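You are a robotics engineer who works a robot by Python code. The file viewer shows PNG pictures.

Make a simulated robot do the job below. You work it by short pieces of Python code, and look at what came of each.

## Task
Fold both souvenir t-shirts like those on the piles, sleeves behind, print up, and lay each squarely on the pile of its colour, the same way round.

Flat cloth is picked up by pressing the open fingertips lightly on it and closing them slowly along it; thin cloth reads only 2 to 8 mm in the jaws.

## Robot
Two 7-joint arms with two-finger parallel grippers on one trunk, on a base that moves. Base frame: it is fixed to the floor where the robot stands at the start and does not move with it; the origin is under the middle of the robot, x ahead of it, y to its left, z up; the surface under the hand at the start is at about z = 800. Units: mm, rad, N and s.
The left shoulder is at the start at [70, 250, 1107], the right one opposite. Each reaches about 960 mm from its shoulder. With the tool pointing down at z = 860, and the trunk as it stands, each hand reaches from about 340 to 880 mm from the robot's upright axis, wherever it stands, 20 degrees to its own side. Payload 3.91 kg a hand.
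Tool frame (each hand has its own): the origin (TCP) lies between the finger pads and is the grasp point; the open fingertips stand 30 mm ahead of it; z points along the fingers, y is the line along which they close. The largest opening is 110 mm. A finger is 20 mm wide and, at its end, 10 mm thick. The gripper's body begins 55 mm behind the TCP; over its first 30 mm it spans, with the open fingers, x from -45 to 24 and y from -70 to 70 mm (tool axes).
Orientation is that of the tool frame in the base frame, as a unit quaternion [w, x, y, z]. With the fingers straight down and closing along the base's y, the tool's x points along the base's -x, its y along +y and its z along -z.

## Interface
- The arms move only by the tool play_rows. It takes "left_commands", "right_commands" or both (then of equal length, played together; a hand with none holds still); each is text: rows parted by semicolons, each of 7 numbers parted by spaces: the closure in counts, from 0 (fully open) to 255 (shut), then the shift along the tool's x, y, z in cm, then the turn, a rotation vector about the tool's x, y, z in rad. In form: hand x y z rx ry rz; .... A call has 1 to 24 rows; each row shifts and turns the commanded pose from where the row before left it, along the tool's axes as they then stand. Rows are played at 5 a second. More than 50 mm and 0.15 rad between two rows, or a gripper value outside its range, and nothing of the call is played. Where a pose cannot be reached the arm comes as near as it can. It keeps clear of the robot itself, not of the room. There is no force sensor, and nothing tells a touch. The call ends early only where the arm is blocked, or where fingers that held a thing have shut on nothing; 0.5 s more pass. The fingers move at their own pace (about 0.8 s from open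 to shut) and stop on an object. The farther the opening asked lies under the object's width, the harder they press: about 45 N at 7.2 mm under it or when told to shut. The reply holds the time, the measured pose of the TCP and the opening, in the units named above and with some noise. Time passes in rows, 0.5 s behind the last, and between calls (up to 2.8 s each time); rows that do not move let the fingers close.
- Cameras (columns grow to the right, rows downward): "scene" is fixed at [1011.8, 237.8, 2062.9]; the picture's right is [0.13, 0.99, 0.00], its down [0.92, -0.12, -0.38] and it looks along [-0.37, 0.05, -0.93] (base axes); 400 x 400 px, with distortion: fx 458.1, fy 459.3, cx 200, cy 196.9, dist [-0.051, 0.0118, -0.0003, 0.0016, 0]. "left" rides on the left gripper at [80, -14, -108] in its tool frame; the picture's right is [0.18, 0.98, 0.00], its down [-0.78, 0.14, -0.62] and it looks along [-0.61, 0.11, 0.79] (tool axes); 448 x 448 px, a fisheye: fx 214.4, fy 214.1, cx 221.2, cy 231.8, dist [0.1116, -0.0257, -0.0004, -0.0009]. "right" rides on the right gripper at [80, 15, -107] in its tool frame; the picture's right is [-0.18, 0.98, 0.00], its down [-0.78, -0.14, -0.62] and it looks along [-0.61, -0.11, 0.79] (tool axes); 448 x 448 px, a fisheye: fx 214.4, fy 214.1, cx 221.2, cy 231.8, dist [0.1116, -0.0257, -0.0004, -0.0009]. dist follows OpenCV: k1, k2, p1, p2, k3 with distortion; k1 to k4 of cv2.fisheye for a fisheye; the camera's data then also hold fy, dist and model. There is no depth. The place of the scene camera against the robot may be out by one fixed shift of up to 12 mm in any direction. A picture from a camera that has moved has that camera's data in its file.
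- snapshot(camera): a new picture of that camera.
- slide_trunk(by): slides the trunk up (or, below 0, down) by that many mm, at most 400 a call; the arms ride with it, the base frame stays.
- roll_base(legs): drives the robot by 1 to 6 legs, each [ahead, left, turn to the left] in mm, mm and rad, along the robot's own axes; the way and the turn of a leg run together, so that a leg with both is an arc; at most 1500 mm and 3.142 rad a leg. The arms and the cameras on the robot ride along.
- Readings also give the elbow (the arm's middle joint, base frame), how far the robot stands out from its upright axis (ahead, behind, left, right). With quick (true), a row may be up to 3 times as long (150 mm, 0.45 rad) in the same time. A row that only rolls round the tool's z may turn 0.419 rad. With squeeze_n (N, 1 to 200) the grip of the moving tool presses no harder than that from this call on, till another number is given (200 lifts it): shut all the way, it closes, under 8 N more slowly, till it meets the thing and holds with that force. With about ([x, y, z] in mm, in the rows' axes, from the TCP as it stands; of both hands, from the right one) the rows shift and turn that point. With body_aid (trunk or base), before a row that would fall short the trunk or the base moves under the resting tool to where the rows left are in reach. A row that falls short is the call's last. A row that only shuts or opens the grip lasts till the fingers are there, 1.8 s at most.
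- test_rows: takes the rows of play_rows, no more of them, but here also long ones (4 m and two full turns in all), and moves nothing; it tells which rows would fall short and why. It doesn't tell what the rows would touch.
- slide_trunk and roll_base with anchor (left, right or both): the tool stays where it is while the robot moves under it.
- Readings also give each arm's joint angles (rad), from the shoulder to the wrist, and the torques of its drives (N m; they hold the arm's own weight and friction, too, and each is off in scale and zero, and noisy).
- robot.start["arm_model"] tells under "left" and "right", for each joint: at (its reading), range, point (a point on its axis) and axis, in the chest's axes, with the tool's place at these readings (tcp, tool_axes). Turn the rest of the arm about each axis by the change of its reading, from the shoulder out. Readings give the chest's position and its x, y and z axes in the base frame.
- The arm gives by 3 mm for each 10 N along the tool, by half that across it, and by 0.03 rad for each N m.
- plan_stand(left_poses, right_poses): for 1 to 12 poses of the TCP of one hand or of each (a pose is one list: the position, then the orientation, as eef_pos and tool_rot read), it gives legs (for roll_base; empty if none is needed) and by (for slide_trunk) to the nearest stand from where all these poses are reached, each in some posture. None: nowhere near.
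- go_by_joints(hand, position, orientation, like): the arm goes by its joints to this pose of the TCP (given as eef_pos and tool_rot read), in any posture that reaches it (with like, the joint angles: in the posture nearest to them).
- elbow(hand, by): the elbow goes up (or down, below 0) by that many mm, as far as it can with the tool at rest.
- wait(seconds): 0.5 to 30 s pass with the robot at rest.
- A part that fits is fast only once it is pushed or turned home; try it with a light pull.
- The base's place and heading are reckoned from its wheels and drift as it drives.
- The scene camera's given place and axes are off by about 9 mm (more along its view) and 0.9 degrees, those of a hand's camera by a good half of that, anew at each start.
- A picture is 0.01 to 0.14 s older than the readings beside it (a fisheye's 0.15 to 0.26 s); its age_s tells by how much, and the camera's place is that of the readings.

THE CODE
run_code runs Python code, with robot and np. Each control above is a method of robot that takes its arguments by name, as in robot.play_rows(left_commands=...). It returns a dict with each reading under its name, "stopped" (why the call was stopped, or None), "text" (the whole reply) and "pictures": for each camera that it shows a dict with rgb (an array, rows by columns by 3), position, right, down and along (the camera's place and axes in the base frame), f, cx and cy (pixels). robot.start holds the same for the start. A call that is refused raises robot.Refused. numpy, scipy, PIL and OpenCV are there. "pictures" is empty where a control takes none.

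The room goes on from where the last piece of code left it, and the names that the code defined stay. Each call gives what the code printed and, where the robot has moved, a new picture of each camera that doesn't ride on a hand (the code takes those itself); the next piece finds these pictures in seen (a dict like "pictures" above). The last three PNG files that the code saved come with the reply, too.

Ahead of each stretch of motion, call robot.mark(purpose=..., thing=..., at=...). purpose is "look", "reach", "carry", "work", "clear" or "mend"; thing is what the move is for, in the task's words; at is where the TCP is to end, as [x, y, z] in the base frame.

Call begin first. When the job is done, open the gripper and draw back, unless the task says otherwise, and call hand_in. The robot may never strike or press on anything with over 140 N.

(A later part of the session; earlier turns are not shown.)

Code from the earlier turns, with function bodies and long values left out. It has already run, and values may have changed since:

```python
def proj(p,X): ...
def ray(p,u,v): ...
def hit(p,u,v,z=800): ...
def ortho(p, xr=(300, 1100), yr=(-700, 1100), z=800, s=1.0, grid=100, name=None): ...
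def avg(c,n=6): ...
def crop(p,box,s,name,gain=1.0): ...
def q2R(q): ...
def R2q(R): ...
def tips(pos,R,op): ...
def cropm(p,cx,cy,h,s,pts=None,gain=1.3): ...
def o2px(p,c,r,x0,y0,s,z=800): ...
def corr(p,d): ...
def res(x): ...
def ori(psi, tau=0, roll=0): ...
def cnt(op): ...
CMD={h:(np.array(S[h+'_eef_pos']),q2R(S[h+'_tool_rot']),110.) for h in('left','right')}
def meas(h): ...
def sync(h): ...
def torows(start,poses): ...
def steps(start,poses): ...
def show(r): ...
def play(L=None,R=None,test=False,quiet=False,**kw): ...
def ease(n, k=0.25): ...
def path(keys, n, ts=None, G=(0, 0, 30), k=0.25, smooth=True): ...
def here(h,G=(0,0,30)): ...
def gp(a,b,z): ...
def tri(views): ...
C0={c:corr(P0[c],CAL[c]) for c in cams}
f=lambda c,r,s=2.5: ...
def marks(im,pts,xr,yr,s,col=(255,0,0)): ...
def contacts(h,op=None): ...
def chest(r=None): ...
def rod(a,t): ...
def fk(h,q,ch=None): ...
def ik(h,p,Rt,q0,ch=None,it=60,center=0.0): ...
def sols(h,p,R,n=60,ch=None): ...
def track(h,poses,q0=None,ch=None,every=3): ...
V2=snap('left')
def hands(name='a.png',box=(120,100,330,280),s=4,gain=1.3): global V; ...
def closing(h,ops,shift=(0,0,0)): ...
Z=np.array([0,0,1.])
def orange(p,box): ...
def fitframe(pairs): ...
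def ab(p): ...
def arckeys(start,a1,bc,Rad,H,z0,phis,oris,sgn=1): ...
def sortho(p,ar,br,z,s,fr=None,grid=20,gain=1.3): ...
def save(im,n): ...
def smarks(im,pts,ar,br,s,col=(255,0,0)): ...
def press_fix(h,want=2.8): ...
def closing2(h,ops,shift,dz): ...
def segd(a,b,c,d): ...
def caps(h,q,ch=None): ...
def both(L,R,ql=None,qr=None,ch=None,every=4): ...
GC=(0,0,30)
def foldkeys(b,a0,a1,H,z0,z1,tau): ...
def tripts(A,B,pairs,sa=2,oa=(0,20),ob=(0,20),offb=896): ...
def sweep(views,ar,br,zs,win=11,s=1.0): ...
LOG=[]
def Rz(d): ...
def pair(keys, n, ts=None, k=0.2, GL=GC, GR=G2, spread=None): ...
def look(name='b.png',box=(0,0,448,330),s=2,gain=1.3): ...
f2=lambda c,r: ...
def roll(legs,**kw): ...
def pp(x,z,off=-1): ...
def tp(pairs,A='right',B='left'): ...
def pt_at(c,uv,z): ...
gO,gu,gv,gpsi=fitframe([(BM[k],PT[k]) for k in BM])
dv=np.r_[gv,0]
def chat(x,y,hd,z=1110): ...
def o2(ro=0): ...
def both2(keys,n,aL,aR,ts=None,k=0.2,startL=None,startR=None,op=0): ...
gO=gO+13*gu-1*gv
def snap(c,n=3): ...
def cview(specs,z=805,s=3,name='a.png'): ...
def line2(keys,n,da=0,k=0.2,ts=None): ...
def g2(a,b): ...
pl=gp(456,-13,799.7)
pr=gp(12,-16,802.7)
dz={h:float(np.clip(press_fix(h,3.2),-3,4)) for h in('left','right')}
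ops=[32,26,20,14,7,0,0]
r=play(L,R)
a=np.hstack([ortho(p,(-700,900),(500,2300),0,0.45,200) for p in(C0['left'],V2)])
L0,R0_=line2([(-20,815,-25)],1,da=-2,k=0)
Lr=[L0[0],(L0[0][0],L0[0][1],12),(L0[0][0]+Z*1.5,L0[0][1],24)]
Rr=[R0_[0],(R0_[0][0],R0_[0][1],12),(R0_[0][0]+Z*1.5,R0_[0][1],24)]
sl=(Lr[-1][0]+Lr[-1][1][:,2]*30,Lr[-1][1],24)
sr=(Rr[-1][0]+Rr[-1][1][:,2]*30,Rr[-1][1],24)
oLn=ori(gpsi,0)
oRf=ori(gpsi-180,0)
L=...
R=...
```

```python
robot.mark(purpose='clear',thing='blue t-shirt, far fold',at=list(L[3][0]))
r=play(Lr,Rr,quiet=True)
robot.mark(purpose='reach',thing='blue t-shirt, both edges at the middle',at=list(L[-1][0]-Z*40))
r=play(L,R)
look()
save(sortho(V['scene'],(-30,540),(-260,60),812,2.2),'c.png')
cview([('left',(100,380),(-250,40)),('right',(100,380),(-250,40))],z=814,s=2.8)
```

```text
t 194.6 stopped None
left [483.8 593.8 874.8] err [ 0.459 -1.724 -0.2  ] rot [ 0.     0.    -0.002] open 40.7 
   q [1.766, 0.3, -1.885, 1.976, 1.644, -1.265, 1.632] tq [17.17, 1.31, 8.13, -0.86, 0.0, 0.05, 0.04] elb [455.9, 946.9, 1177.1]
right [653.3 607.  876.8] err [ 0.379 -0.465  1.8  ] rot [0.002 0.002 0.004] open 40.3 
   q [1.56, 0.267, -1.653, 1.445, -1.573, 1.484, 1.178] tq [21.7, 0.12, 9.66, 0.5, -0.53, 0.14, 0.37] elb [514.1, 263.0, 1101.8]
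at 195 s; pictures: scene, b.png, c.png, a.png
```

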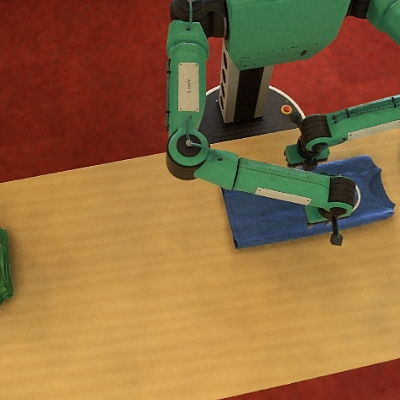

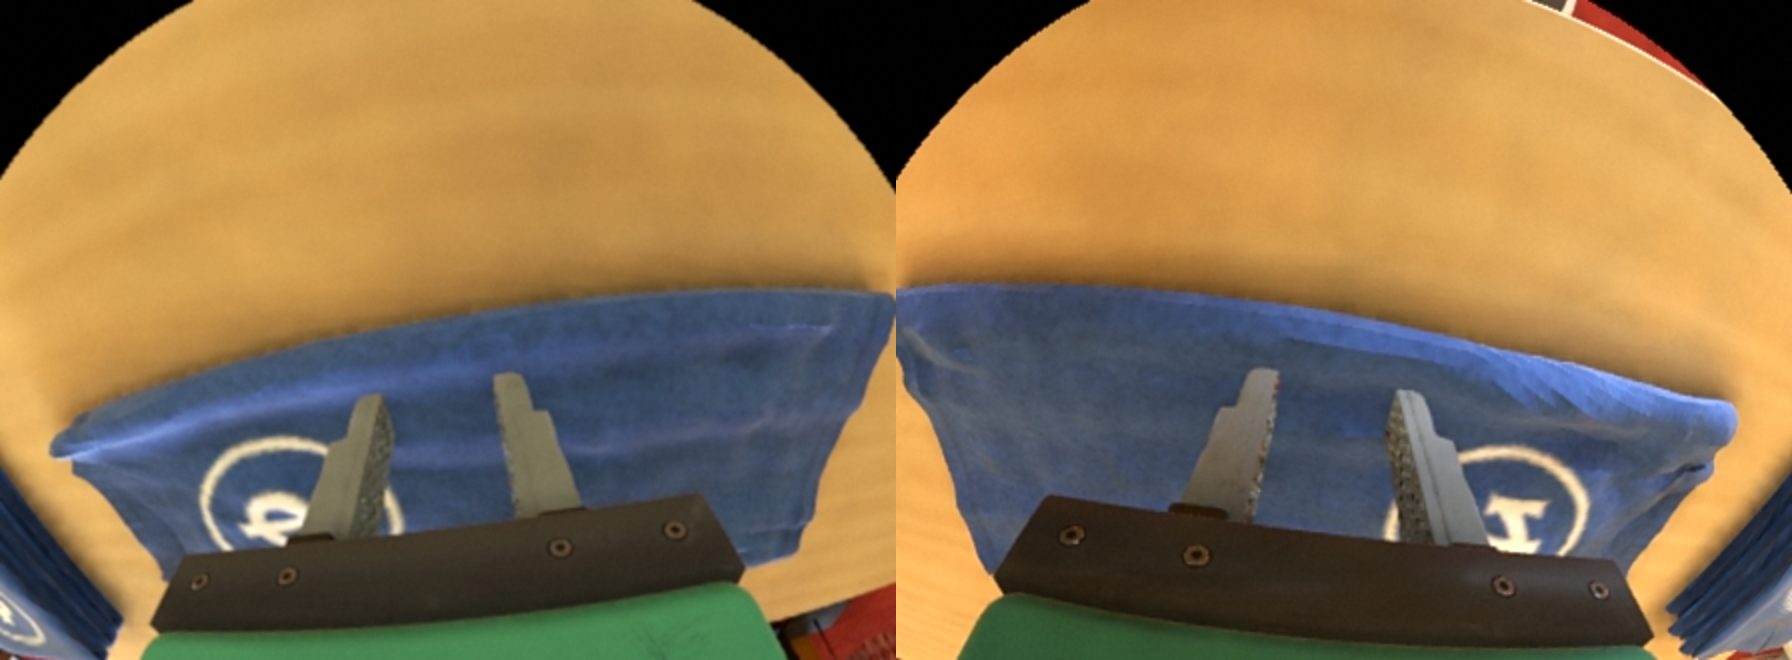

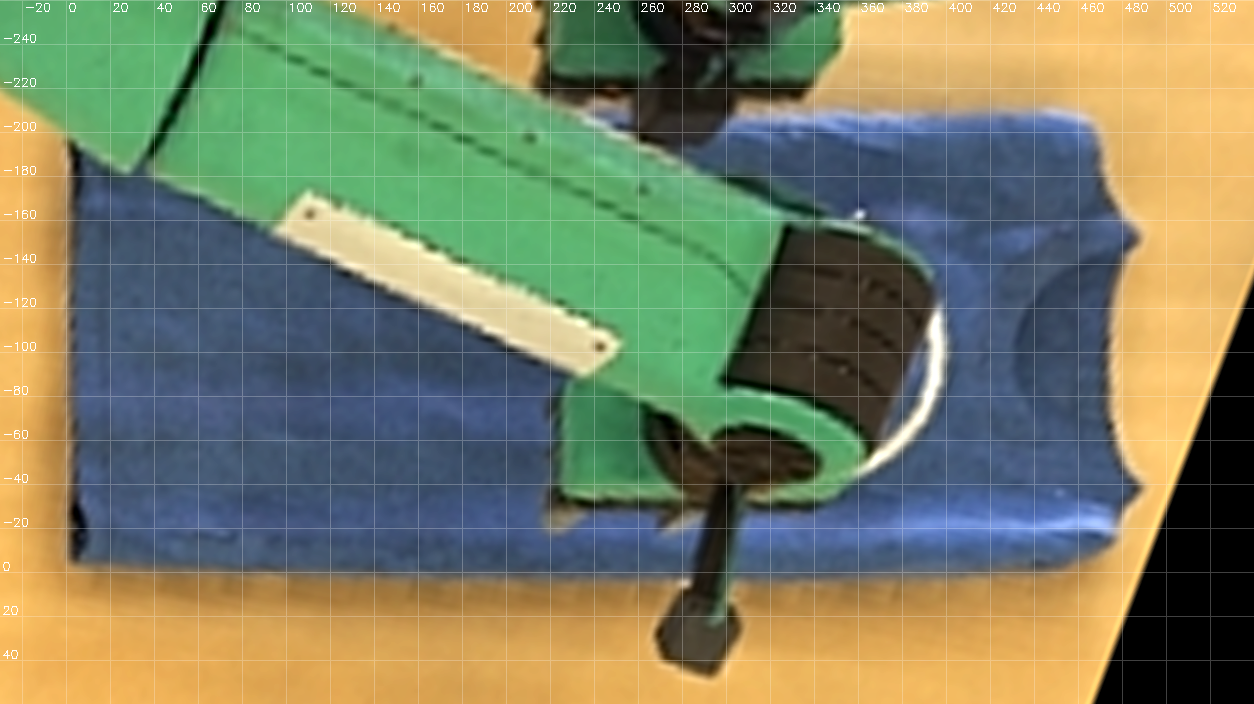

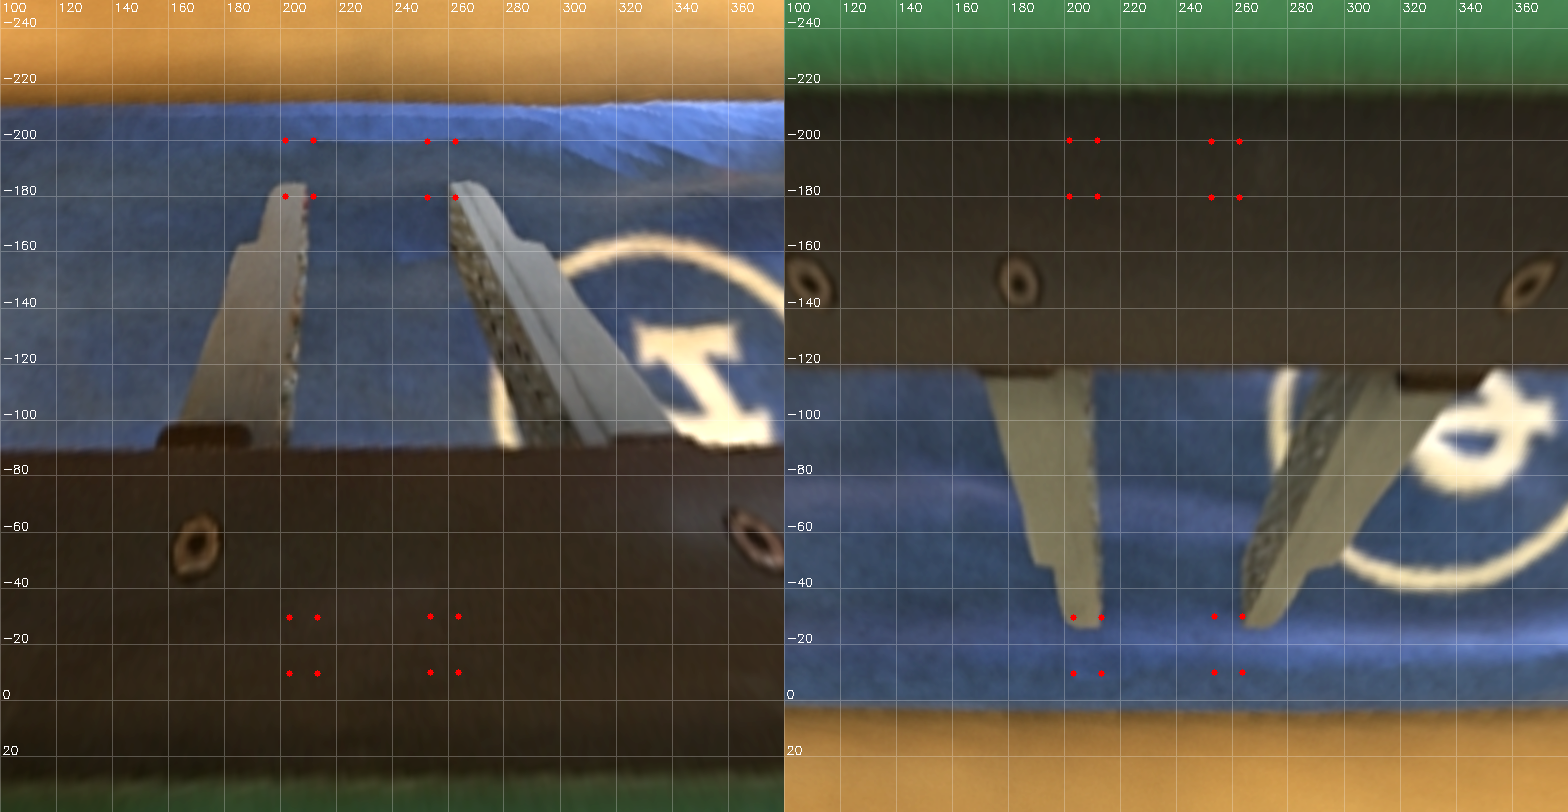

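```python
pl=gp(237,-196,802); pr=gp(235,-14,805)
L=path([here('left'),(pl+[0,0,16],oLn,42),(pl,oLn,42)],5,ts=[0,1,2],k=0)
R=path([here('right'),(pr+[0,0,16],oRf,42),(pr,oRf,42)],5,ts=[0,1,2],k=0)
r=play(L,R)
dz={h:float(np.clip(press_fix(h,3.4),-3,4)) for h in('left','right')}; print(dz)
ops=[36,30,24,18,11,0,0]
robot.mark(purpose='carry',thing='blue t-shirt: fold it in half and take it to the blue pile',at=[450,1130,900])
r=play(closing2('left',ops,np.zeros(3),dz['left']),closing2('right',ops,np.zeros(3),dz['right']))
look()
```

```text
t 196.0 stopped None
left [477.7 597.1 835. ] err [ 0.555 -0.995  3.   ] rot [-0.002 -0.002 -0.004] open 40.7 
   q [1.714, 0.291, -1.943, 1.977, 1.564, -1.211, 1.658] tq [14.86, -0.16, 5.48, -0.5, 0.07, 0.05, 0.05] elb [459.9, 944.1, 1155.9]
right [658.5 608.3 838.4] err [-0.336 -0.584  3.4  ] rot [ 0.    -0.006  0.004] open 40.3 
   q [1.508, 0.251, -1.682, 1.41, -1.618, 1.431, 1.162] tq [19.57, 0.98, 7.03, 1.03, -0.54, 0.31, 0.31] elb [513.9, 268.0, 1081.0]
{'left': -0.3999999999999999, 'right': 9.103828801926284e-14}
t 203.6 stopped None
left [477.5 595.8 834.9] err [ 0.355 -2.295  3.3  ] rot [ 0.    -0.008 -0.004] open 4.6 
   q [1.714, 0.288, -1.943, 1.979, 1.559, -1.215, 1.663] tq [14.74, 0.84, 4.32, -0.16, 0.1, -0.28, 0.03] elb [459.9, 942.0, 1156.0]
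right [658.7 608.2 838.1] err [-0.136 -0.684  3.1  ] rot [ 0.006 -0.002 -0.   ] open 3.8 
   q [1.506, 0.253, -1.679, 1.408, -1.616, 1.431, 1.162] tq [20.32, 0.48, 7.43, 0.56, -0.78, 0.33, 0.27] elb [513.8, 268.1, 1080.0]
at 204 s; pictures: scene, b.png
```

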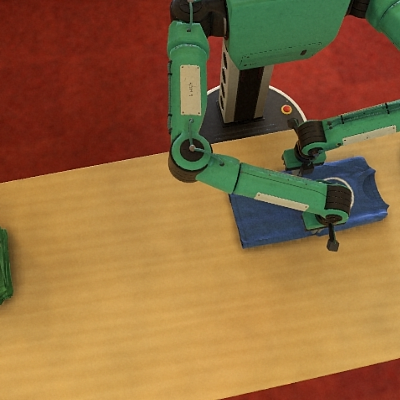

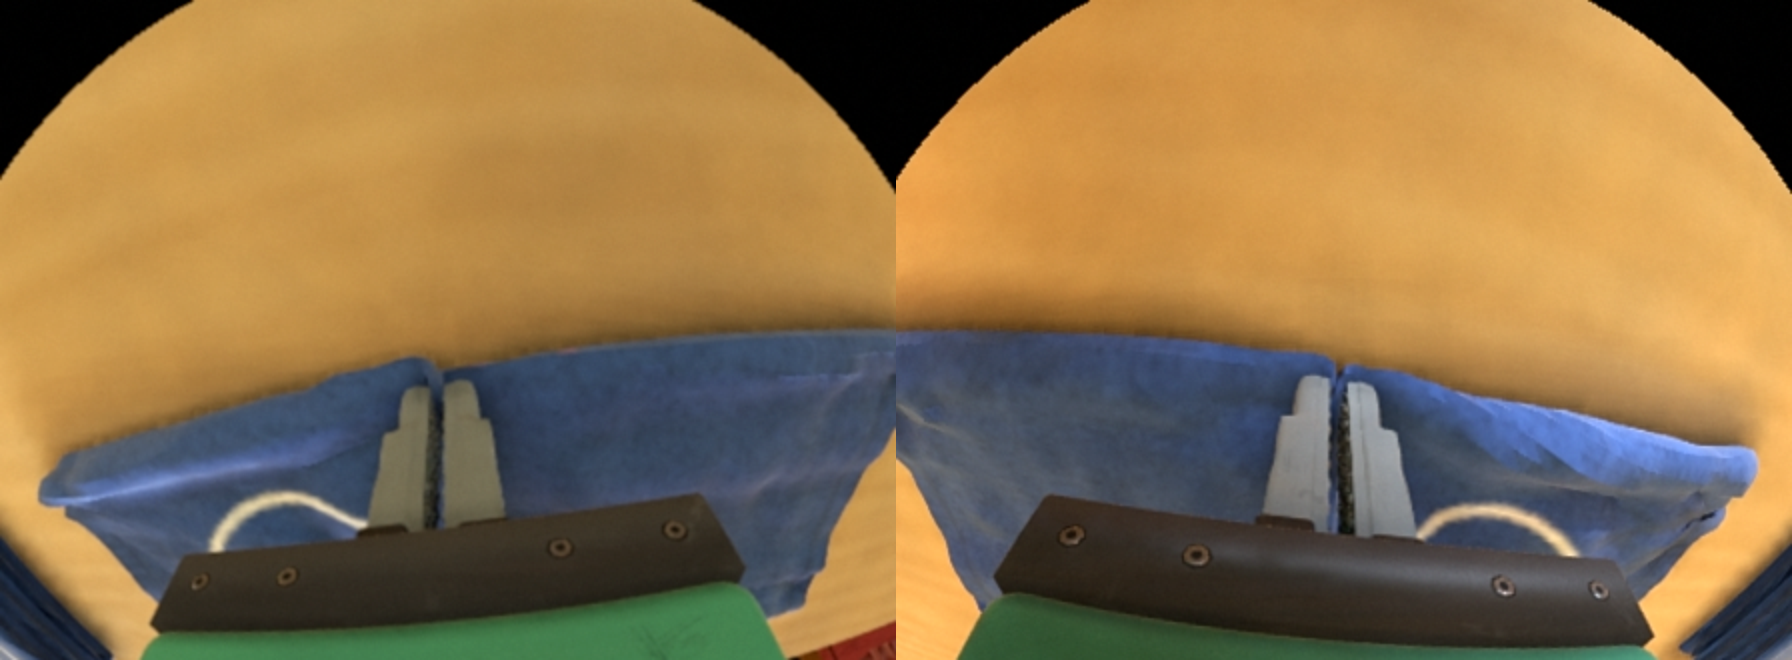

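```python
c0=(here('left')[0]+here('right')[0])/2; print(c0)
L,R=pair([(c0+[0,0,70],0),(c0+[5,0,170],0),(c0+[25,0,262],-6),([670,598,1108],-48),([735,596,1110],-90)],24,GR=GC)
play(L,R,test=True); both(L,R,every=6)
r=play(L,R)
look()
crop(V['scene'],(240,150,400,330),5,'a.png',1.3)
```

```text
[567.99 603.49 803.3 ]
{'left': array([30.685,  0.158]), 'right': array([30.717,  0.158])} 24
every row is in reach
0 [ 1.68  0.31 -1.91  1.98  1.55 -1.25  1.65] [ 1.52  0.24 -1.69  1.39 -1.6   1.43  1.15] [np.float64(0.0), np.float64(0.0)] 71 ('wrist', 'fore')
6 [ 1.82  0.36 -1.67  1.98  1.78 -1.47  1.59] [ 1.75  0.24 -1.68  1.38 -1.39  1.54  1.13] [np.float64(0.0), np.float64(0.0)] 69 ('wrist', 'fore')
12 [ 2.    0.39 -1.57  1.78  2.   -1.64  1.17] [ 1.98  0.19 -1.74  1.14 -1.17  1.66  1.17] [np.float64(0.0), np.float64(0.0)] 72 ('wrist', 'fore')
18 [ 1.98  0.36 -1.63  1.36  1.93 -1.73 -0.08] [ 2.04  0.25 -1.85  1.03 -1.1   1.68  1.84] [np.float64(0.0), np.float64(0.0)] 86 ('wrist', 'wrist')
23 [ 1.95  0.22 -1.66  1.    1.89 -1.76 -0.78] [ 2.07  0.27 -1.89  1.05 -1.07  1.67  2.3 ] [np.float64(0.0), np.float64(0.0)] 86 ('wrist', 'wrist')
Traceback (most recent call last):
  File "code68", line 5, in <module>
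    r=play(L,R)
  File "code7", line 37, in play
    s=steps(CMD[h],T[h]); assert s[0]<=50 and s[1]<=0.15,(h,s)
                                 ^^^^^^^^^^^^^^^^^^^^^^^
AssertionError: ('left', array([30.685,  0.158]))
at 204 s; pictures: scene
```

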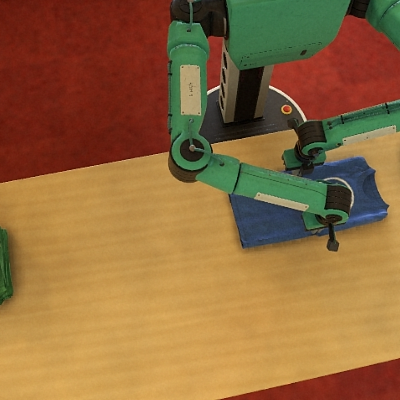

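```python
L,R=pair([(c0+[0,0,70],0),(c0+[5,0,170],0),(c0+[25,0,262],-8),([670,598,1108],-48),([735,596,1110],-90)],24,GR=GC,ts=[0,70,165,262,415,580],k=0.15)
print(steps(CMD['left'],L))
r=play(L,R)
look()
crop(V['scene'],(240,150,400,330),5,'a.png',1.3)
```

```text
[30.497  0.145]
t 209.5 stopped None
left [ 728.9  685.1 1139.1] err [-0.705 -1.745  0.8  ] rot [ 0.    -0.003  0.005] open 4.2 
   q [1.89, 0.227, -1.52, 1.025, 1.775, -1.829, -0.737] tq [22.25, 0.8, 7.06, -1.64, 0.11, -0.08, 0.01] elb [449.9, 916.2, 1233.2]
right [ 739.6  504.  1143.3] err [-0.795 -1.155  1.6  ] rot [0.006 0.    0.002] open 3.8 
   q [1.932, 0.314, -1.592, 1.082, -1.306, 1.801, 2.367] tq [23.55, 0.94, 7.74, -1.35, -0.51, 0.23, 0.31] elb [487.2, 241.9, 1245.0]
at 210 s; pictures: scene, b.png, a.png
```

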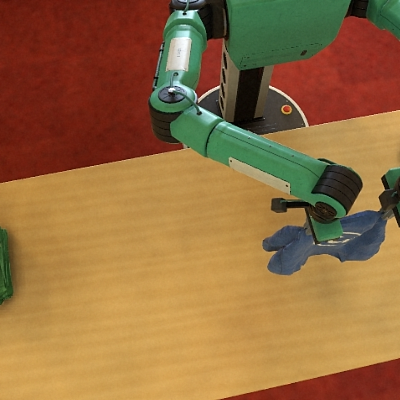

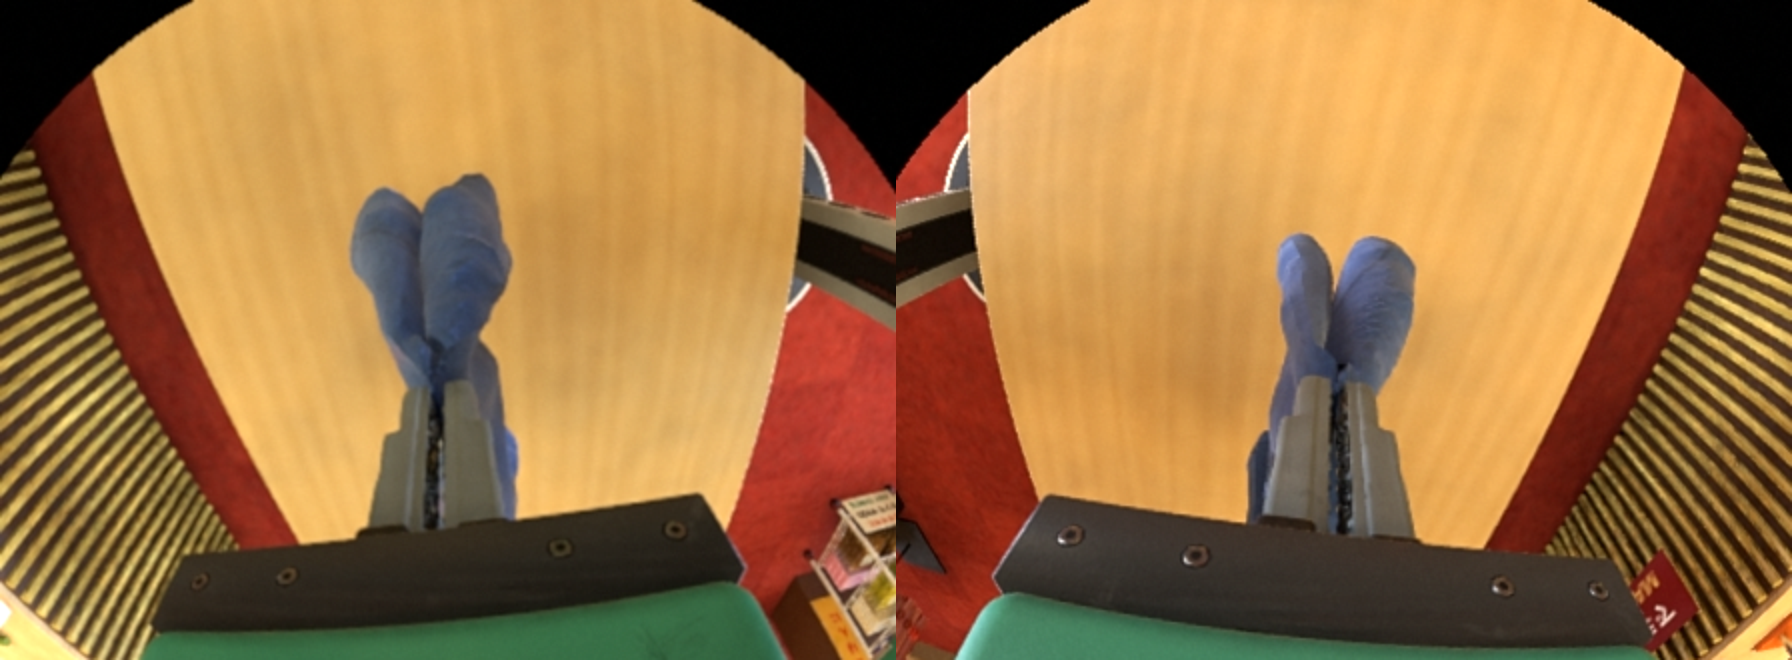

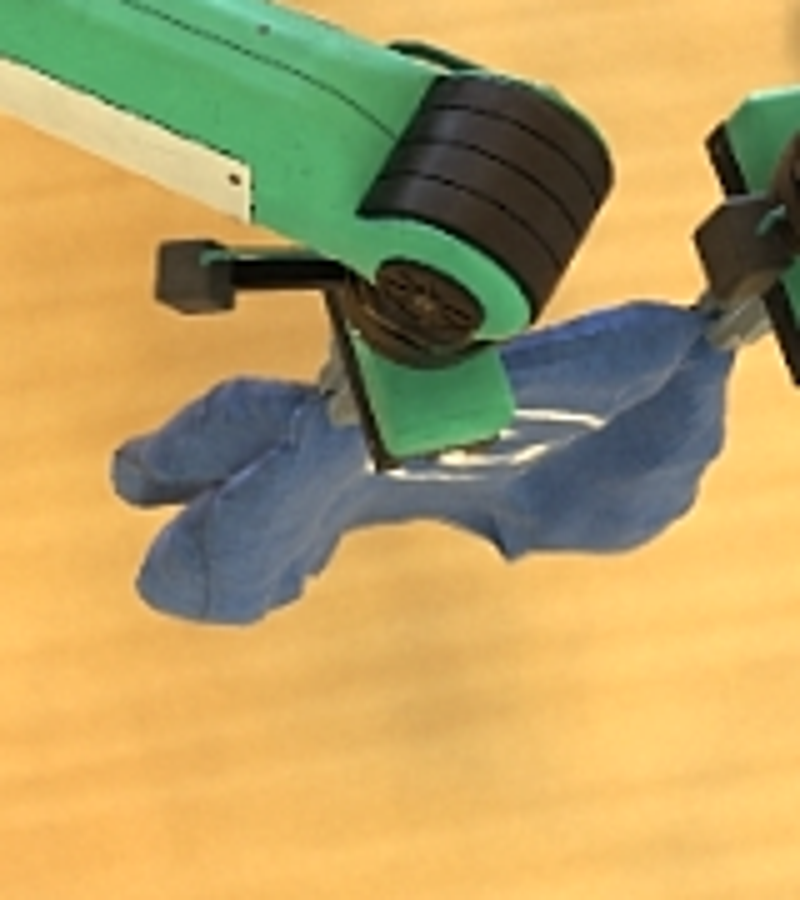

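```python
fs=lambda c,r:np.array([240+c/5-.5,150+r/5-.5])
for n,a,c,b in (('hemR',fs(112,470),'right',f2(475,174)),('colR',fs(138,590),'right',f2(385,188)),('colL',fs(690,510),'left',f2(1372-896,236))):
    X,e=tri([(V['scene'],a),(V[c],b)]); print(n,X.round(0),np.round(e,1))
# collar tips: 111 mm apart
for z in(860,880,900,920): print(z,hit(V['scene'],*fs(305,578),z).round(0),hit(V['scene'],*fs(513,560),z).round(0))
for c,uv in(('right',f2(475,174)),('right',f2(385,188)),('left',f2(1372-896,236)),('left',f2(1297-896,234))):
    print(c,V[c]['position'].round(0),[hit(V[c],*uv,z).round(0) for z in(1000,950,900)])
crop(V['right'],(150,70,290,270),5,'a.png',1.6)
crop(V['left'],(150,100,290,270),6,'b.png',1.4)
crop(snap('scene',10),(250,195,400,290),9,'c.png',1.6)
```

```text
hemR [711. 432. 933.] [0.6 1.1]
colR [773. 434. 926.] [0.6 1.1]
colL [758. 726. 905.] [4.4 7.3]
860 [766. 536. 860.] [772. 649. 860.]
880 [770. 532. 880.] [776. 642. 880.]
900 [774. 527. 900.] [780. 635. 900.]
920 [778. 522. 920.] [783. 629. 920.]
right [ 731.  423. 1252.] [array([ 715.,  429., 1000.]), array([712., 430., 950.]), array([708., 431., 900.])]
right [ 731.  423. 1252.] [array([ 763.,  431., 1000.]), array([769., 432., 950.]), array([776., 434., 900.])]
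left [ 712.  761. 1244.] [array([ 738.,  732., 1000.]), array([744., 726., 950.]), array([749., 720., 900.])]
left [ 712.  761. 1244.] [array([ 699.,  723., 1000.]), array([697., 715., 950.]), array([694., 708., 900.])]
at 210 s; pictures: a.png, b.png, c.png
```

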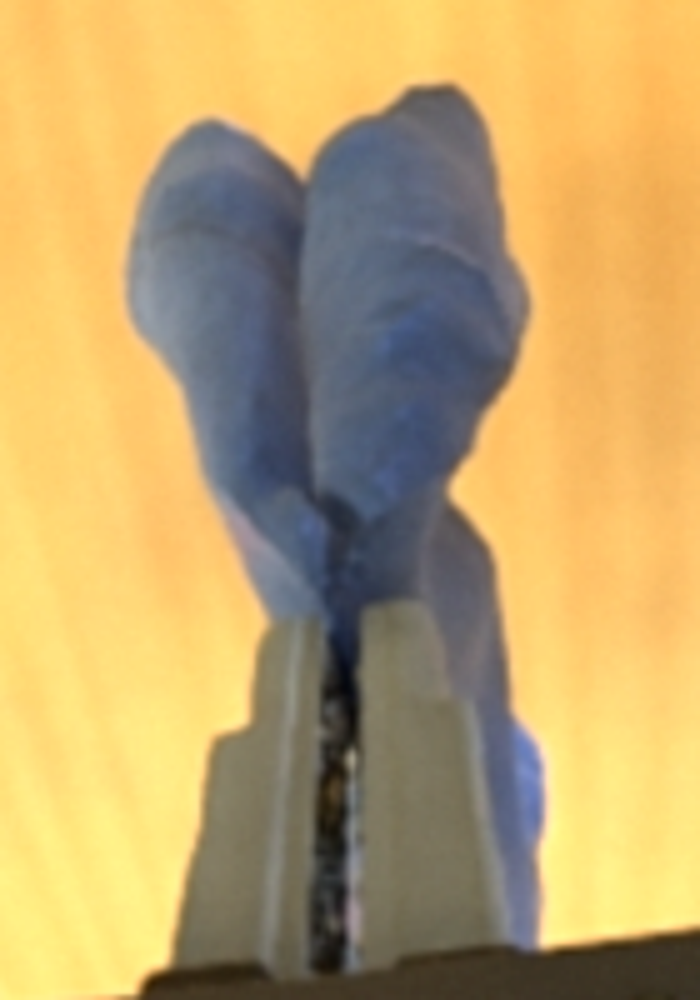

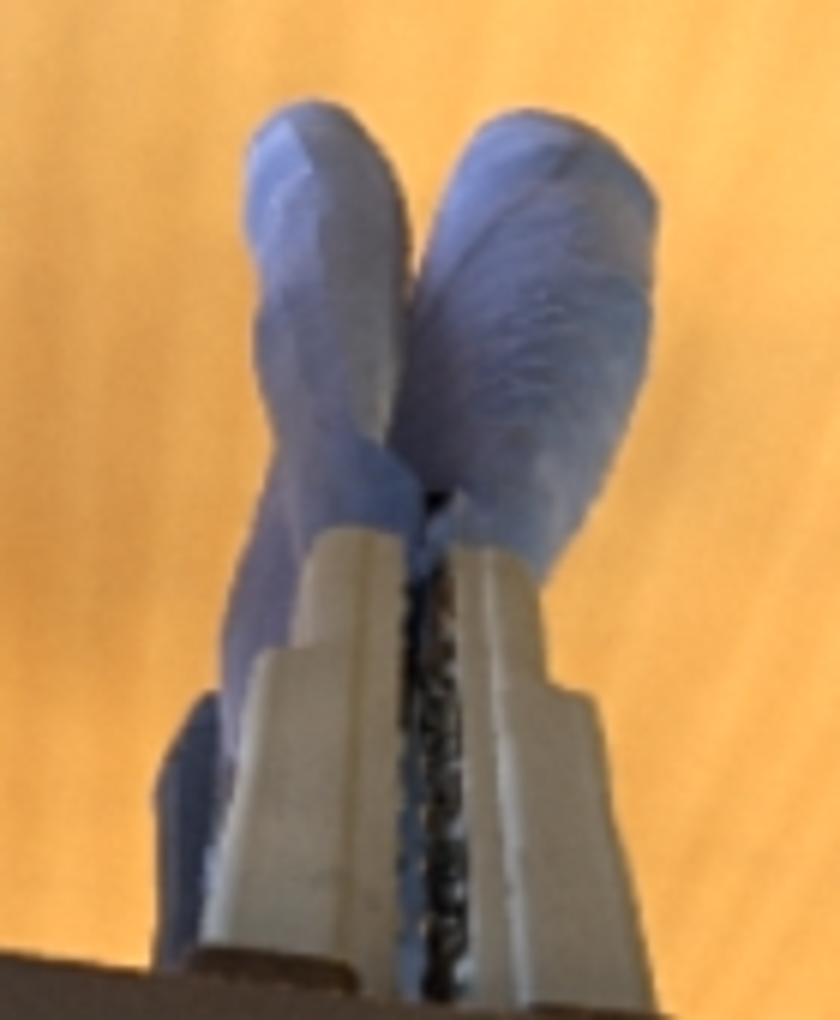

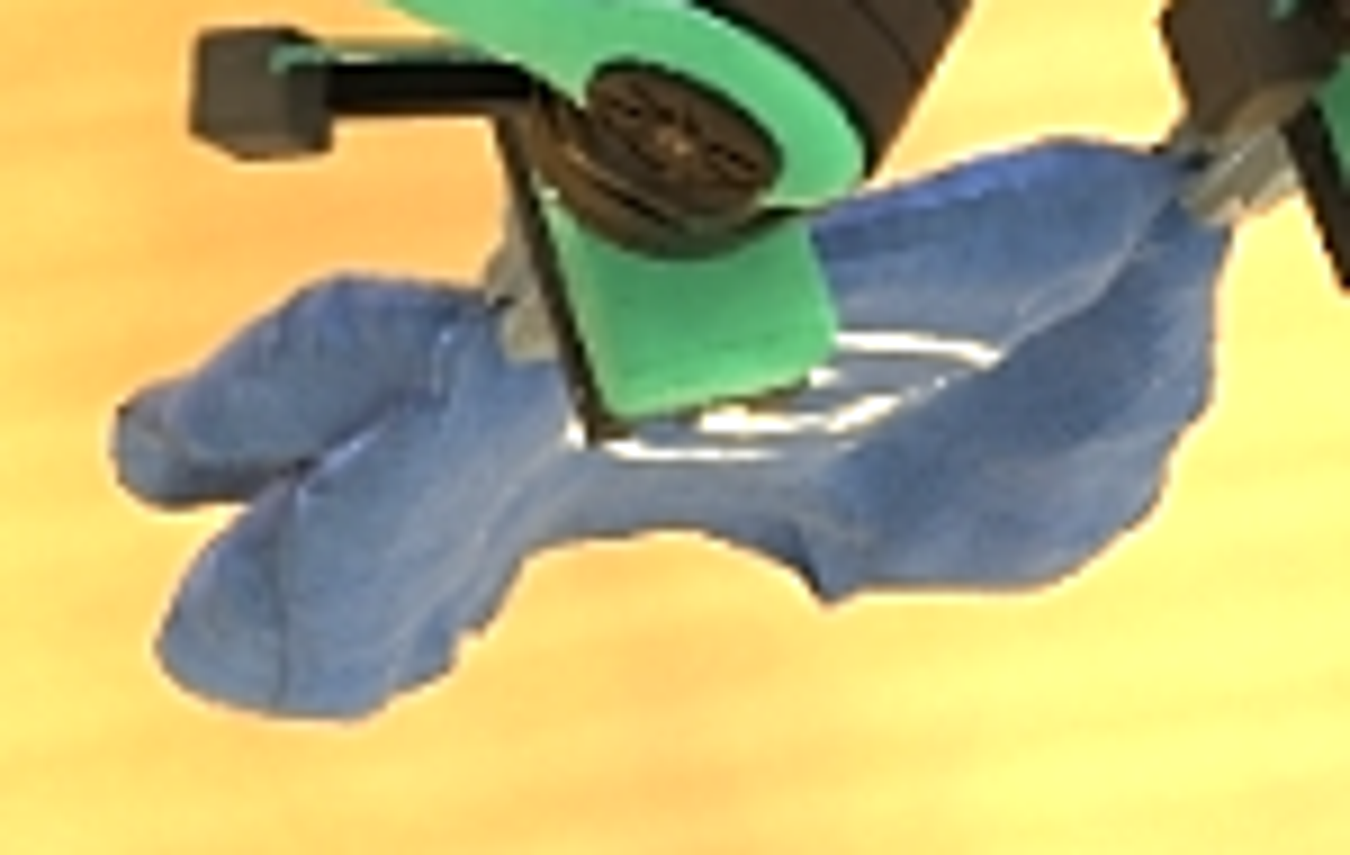

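```python
c1=(here('left')[0]+here('right')[0])/2; print(c1)
def tb(x,z): return np.r_[c1[:2]+gv*(x-c1[0]),z]
L,R=pair([(tb(790,1070),0,0),(tb(796,1030),0,0),(tb(725,1000),0,-3),(tb(630,935),0,-6),(tb(560,872),0,-10),(tb(515,828),0,-14)],20,GR=GC,k=0.12)
play(L,R,test=True); both(L,R,every=19)
robot.mark(purpose='mend',thing='blue t-shirt: lay it down to fold the sides again',at=list(L[-1][0]))
r=play(L,R)
look()
ortho(V['scene'],(420,820),(400,800),820,2.2,20,'a.png')
```

```text
[ 735.  596. 1110.]
{'left': array([31.198,  0.026]), 'right': array([31.198,  0.026])} 20
every row is in reach
0 [ 1.89  0.21 -1.56  0.95  1.79 -1.81 -0.8 ] [ 1.95  0.27 -1.66  1.   -1.27  1.77  2.32] [np.float64(0.0), np.float64(0.0)] 86 ('wrist', 'wrist')
19 [ 1.59  0.54 -1.79  2.14  1.22 -1.4   0.08] [ 1.12  0.62 -1.27  2.18 -2.11  1.77  2.99] [np.float64(0.0), np.float64(0.0)] 86 ('wrist', 'wrist')
t 215.5 stopped None
left [503.3 669.9 856.5] err [ 0.394 -1.044  1.091] rot [ 0.003  0.001 -0.005] open 4.2 
   q [1.595, 0.529, -1.787, 2.136, 1.227, -1.405, 0.087] tq [16.84, -0.82, 7.96, 0.26, -0.28, -0.04, 0.01] elb [423.8, 1028.9, 1111.9]
right [513.5 489.3 859.4] err [-0.196  0.047  0.591] rot [0.002 0.001 0.001] open 3.8 
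   q [1.159, 0.634, -1.309, 2.194, -2.087, 1.742, 3.011] tq [15.19, 1.84, 7.33, 3.82, -0.89, 0.3, 0.29] elb [441.0, 122.1, 979.0]
at 217 s; pictures: scene, b.png, a.png
```

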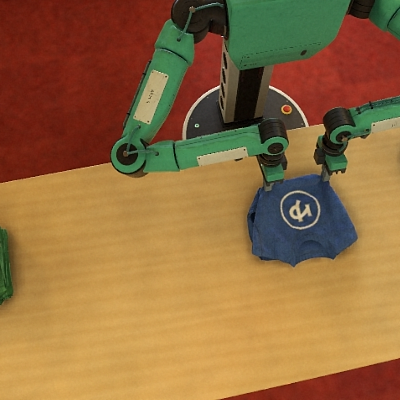

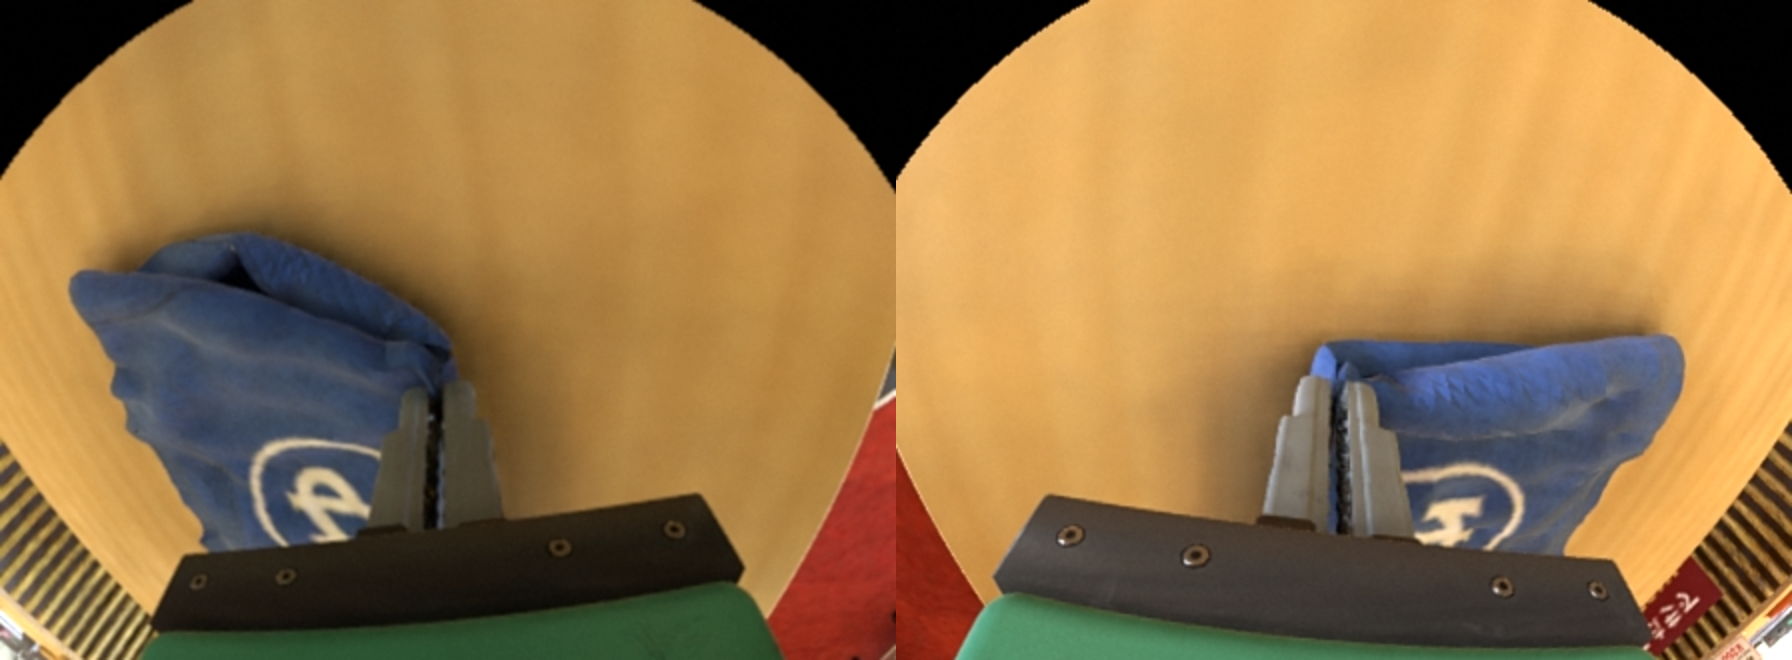

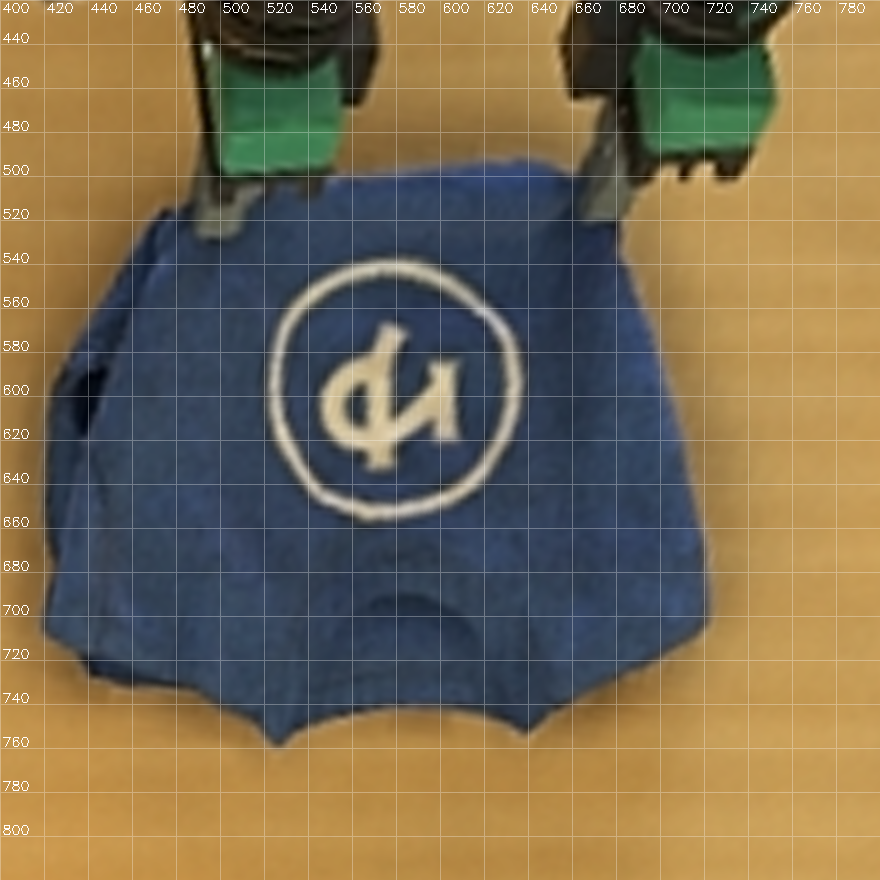

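```python
Lo=[(CMD['left'][0],CMD['left'][1],o) for o in(15,28)]; Ro=[(CMD['right'][0],CMD['right'][1],o) for o in(15,28)]
a=here('left'); b=here('right')
oS=ori(2-180,0)
A=np.array
L=path([(a[0],a[1],28),(a[0]+[-6,6,30],ori(gpsi-98,0,8),32),(A([560,690,905.]),ori(gpsi-125,0,0),36),(A([690,688,905.]),ori(-170,0,0),38),(A([720,684,885.]),oS,38)],14,ts=[0,1,2.6,5.6,6.5],k=0.12)
R=path([(b[0],b[1],28),(b[0]+[-6,-6,30],ori(gpsi-262,0,-8),32),(A([570,475,905.]),ori(gpsi-235,0,0),36),(A([695,476,905.]),ori(-186,0,0),38),(A([726,482,885.]),oS,38)],14,ts=[0,1,2.6,5.6,6.5],k=0.12)
print(b[1][:,2],ori(gpsi-262,0,-8)[:,2])
play(Lo+L,Ro+R,test=True); both(L,R,every=4)
```

```text
[ 0.241  0.015 -0.97 ] [ 0.136  0.029 -0.99 ]
{'left': array([29.487,  0.155]), 'right': array([28.284,  0.155])} 16
every row is in reach
0 [ 1.59  0.55 -1.77  2.13  1.26 -1.4   0.03] [ 1.18  0.63 -1.31  2.18 -2.04  1.74  2.98] [np.float64(0.0), np.float64(0.0)] 87 ('body', 'body')
4 [ 1.69  0.57 -1.68  1.93  1.62 -1.48 -0.72] [ 1.49  0.65 -1.44  1.98 -1.62  1.66  2.38] [np.float64(0.0), np.float64(0.0)] 78 ('body', 'body')
8 [ 1.68  0.46 -1.67  1.6   1.66 -1.51 -1.52] [ 1.64  0.58 -1.62  1.68 -1.52  1.56  1.63] [np.float64(0.0), np.float64(0.0)] 50 ('body', 'body')
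12 [ 1.63  0.33 -1.65  1.27  1.64 -1.52 -2.2 ] [ 1.65  0.46 -1.69  1.37 -1.48  1.51  0.98] [np.float64(0.0), np.float64(0.0)] 39 ('body', 'body')
13 [ 1.61  0.31 -1.65  1.24  1.63 -1.52 -2.26] [ 1.65  0.44 -1.7   1.34 -1.48  1.49  0.92] [np.float64(0.0), np.float64(0.0)] 36 ('body', 'body')
at 217 s; pictures: scene
```

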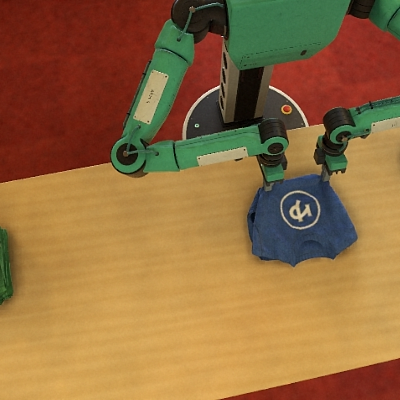

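```python
L=path([(a[0],a[1],28),(a[0]+[-6,6,30],ori(gpsi-98,0,8),32),(A([560,690,905.]),ori(gpsi-125,0,0),36),(A([690,688,905.]),ori(-170,0,0),38),(A([720,684,885.]),oS,38)],15,ts=[0,1,2.6,5.6,6.5],k=0.12)
R=path([(b[0],b[1],28),(b[0]+[-6,-6,30],ori(gpsi-262,0,-8),32),(A([570,475,905.]),ori(gpsi-235,0,0),36),(A([695,476,905.]),ori(-186,0,0),38),(A([726,482,885.]),oS,38)],15,ts=[0,1,2.6,5.6,6.5],k=0.12)
robot.mark(purpose='mend',thing='blue t-shirt, shoulders (to open it again)',at=list(L[-1][0]-Z*50))
r=play(Lo+L,Ro+R)
look(gain=1.6)
ims=[marks(ortho(V[c],(560,820),(380,780),825,2.2,20),list(contacts('left'))+list(contacts('right')),(560,820),(380,780),2.2) for c in('right','left')]
save(np.clip(np.hstack(ims)*1.5,0,255).astype(np.uint8),'a.png')
```

```text
t 221.0 stopped None
left [720.2 682.1 916.5] err [ 0.2 -1.9  1.5] rot [ 0.002 -0.004 -0.001] open 36.1 
   q [1.616, 0.314, -1.644, 1.257, 1.623, -1.525, -2.238] tq [22.47, 0.59, 8.39, -0.66, -0.11, 0.06, 0.05] elb [460.1, 950.8, 1124.8]
right [725.3 480.9 915.9] err [-0.7 -1.1  0.9] rot [ 0.    -0.006  0.001] open 36.9 
   q [1.436, 0.452, -1.347, 1.37, -1.731, 1.7, 0.929] tq [22.51, 0.84, 9.02, 3.42, -0.64, 0.04, 0.38] elb [494.0, 190.0, 1063.1]
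at 221 s; pictures: scene, b.png, a.png
```

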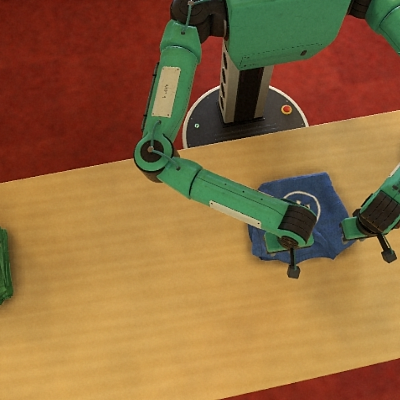

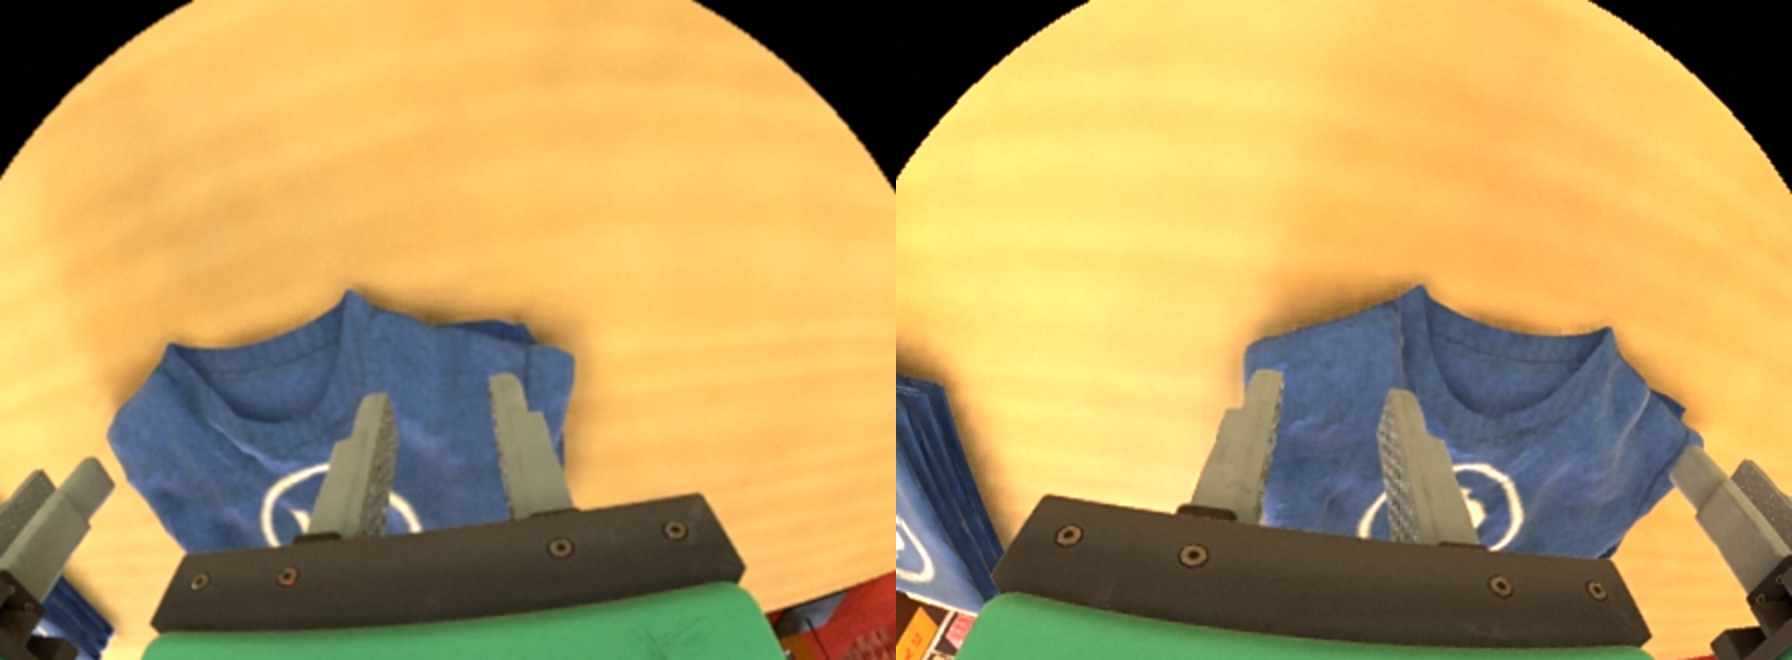

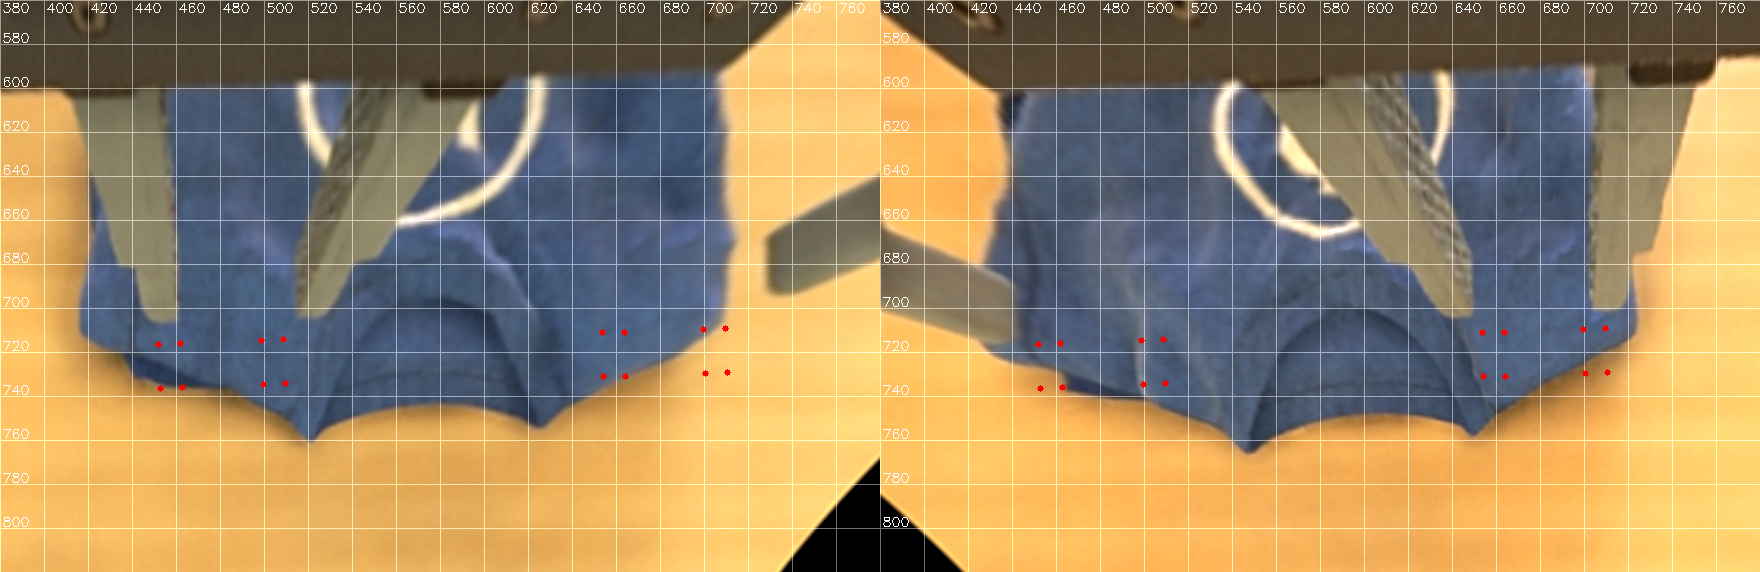

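```python
tp(dict(tipR=((350,289),(1611,326)),tipL=((169,343),(1422,284)),lobeL=((110,425),(1246,350)),lobeR=((574,355),(1702,437)),hemR=((525,324),(1686,408)),seamR=((530,343),(1684,425))))
Vs=LOG[-2]['scene']
gO_save=(gO,gu,gv,gpsi)
gO,gu,gv=np.array([0.,0]),np.array([0.,1]),np.array([1.,0])
H,sc=sweep([V['right'],V['left']],(410,730),(640,770),np.arange(796,876,2.),win=13)
print('   ',np.arange(410,730,20))
for i in range(0,130,10): print(i+640,np.where(sc[i,::20]>0.5,H[i,::20]-800,-1).astype(int))
gO,gu,gv,gpsi=gO_save
crop(V['right'],(140,135,300,230),9,'a.png',2.2)
crop(V['left'],(165,130,330,230),9,'b.png',1.8)
```

```text
tipR [759.  526.9 799.3] [3.6 3.2]
tipL [751.5 643.6 801.9] [2.1 2.5]
lobeL [701.2 726.8 801.4] [1.6 2.1]
lobeR [712.5 414.  812.2] [5.2 3.8]
hemR [727.7 438.1 803.7] [3.5 2.7]
seamR [718.1 436.7 809.2] [2.9 2.2]
    [410 430 450 470 490 510 530 550 570 590 610 630 650 670 690 710]
640 [36 52 40 40 -1 70 72 -1 -1 -1 -1 74 74 56 28 28]
650 [14 -1 40 40 -1 -1 -1 -1 66 -1 -1 74 74 -1 30 30]
660 [16  6 42 42 -1 -1  2 -1 66 -1 -1 -1  8 -1 30 30]
670 [18 -1 44 -1 -1 -1 28 -1 -1 -1 -1 -1 -1 -1 -1 32]
680 [ 0 -1 46 46 -1 -1 -1 -4 -1 -1 -1 -1 56 -1 -1 -1]
690 [ 0 58 -1 38 -1 -1  6 -1 -4 24 -1 -1 -1 -1 32 -1]
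700 [-1 56 -1 38 16 -1  6  0 -4 22 16 44 -1 -1 -1  0]
710 [-1 -1 -1 40 16 -1 -1  2 -1 18 12 -1 16 -1 -1  2]
720 [22 -1 -1 22 -1 -1 -1  2 -1 -1 -1  6 -1 -1 -4  2]
730 [-4 -1 -1 24 30 -1  2 -1 -1 -1 -1  4 -1 -1 -1  2]
740 [-4 -1 -1 24 20 14 -1 -1 -1 -1 24  6 -1 -1 -1 -1]
750 [ 0  4 16 26 14 12 -1 -1 -1 -1 24  8 -1 -4 -2  8]
760 [-1 -1 -1 28 14  6 -1 66  0 -4 -4  8 -1 -4 32 32]
at 221 s; pictures: a.png, b.png
```

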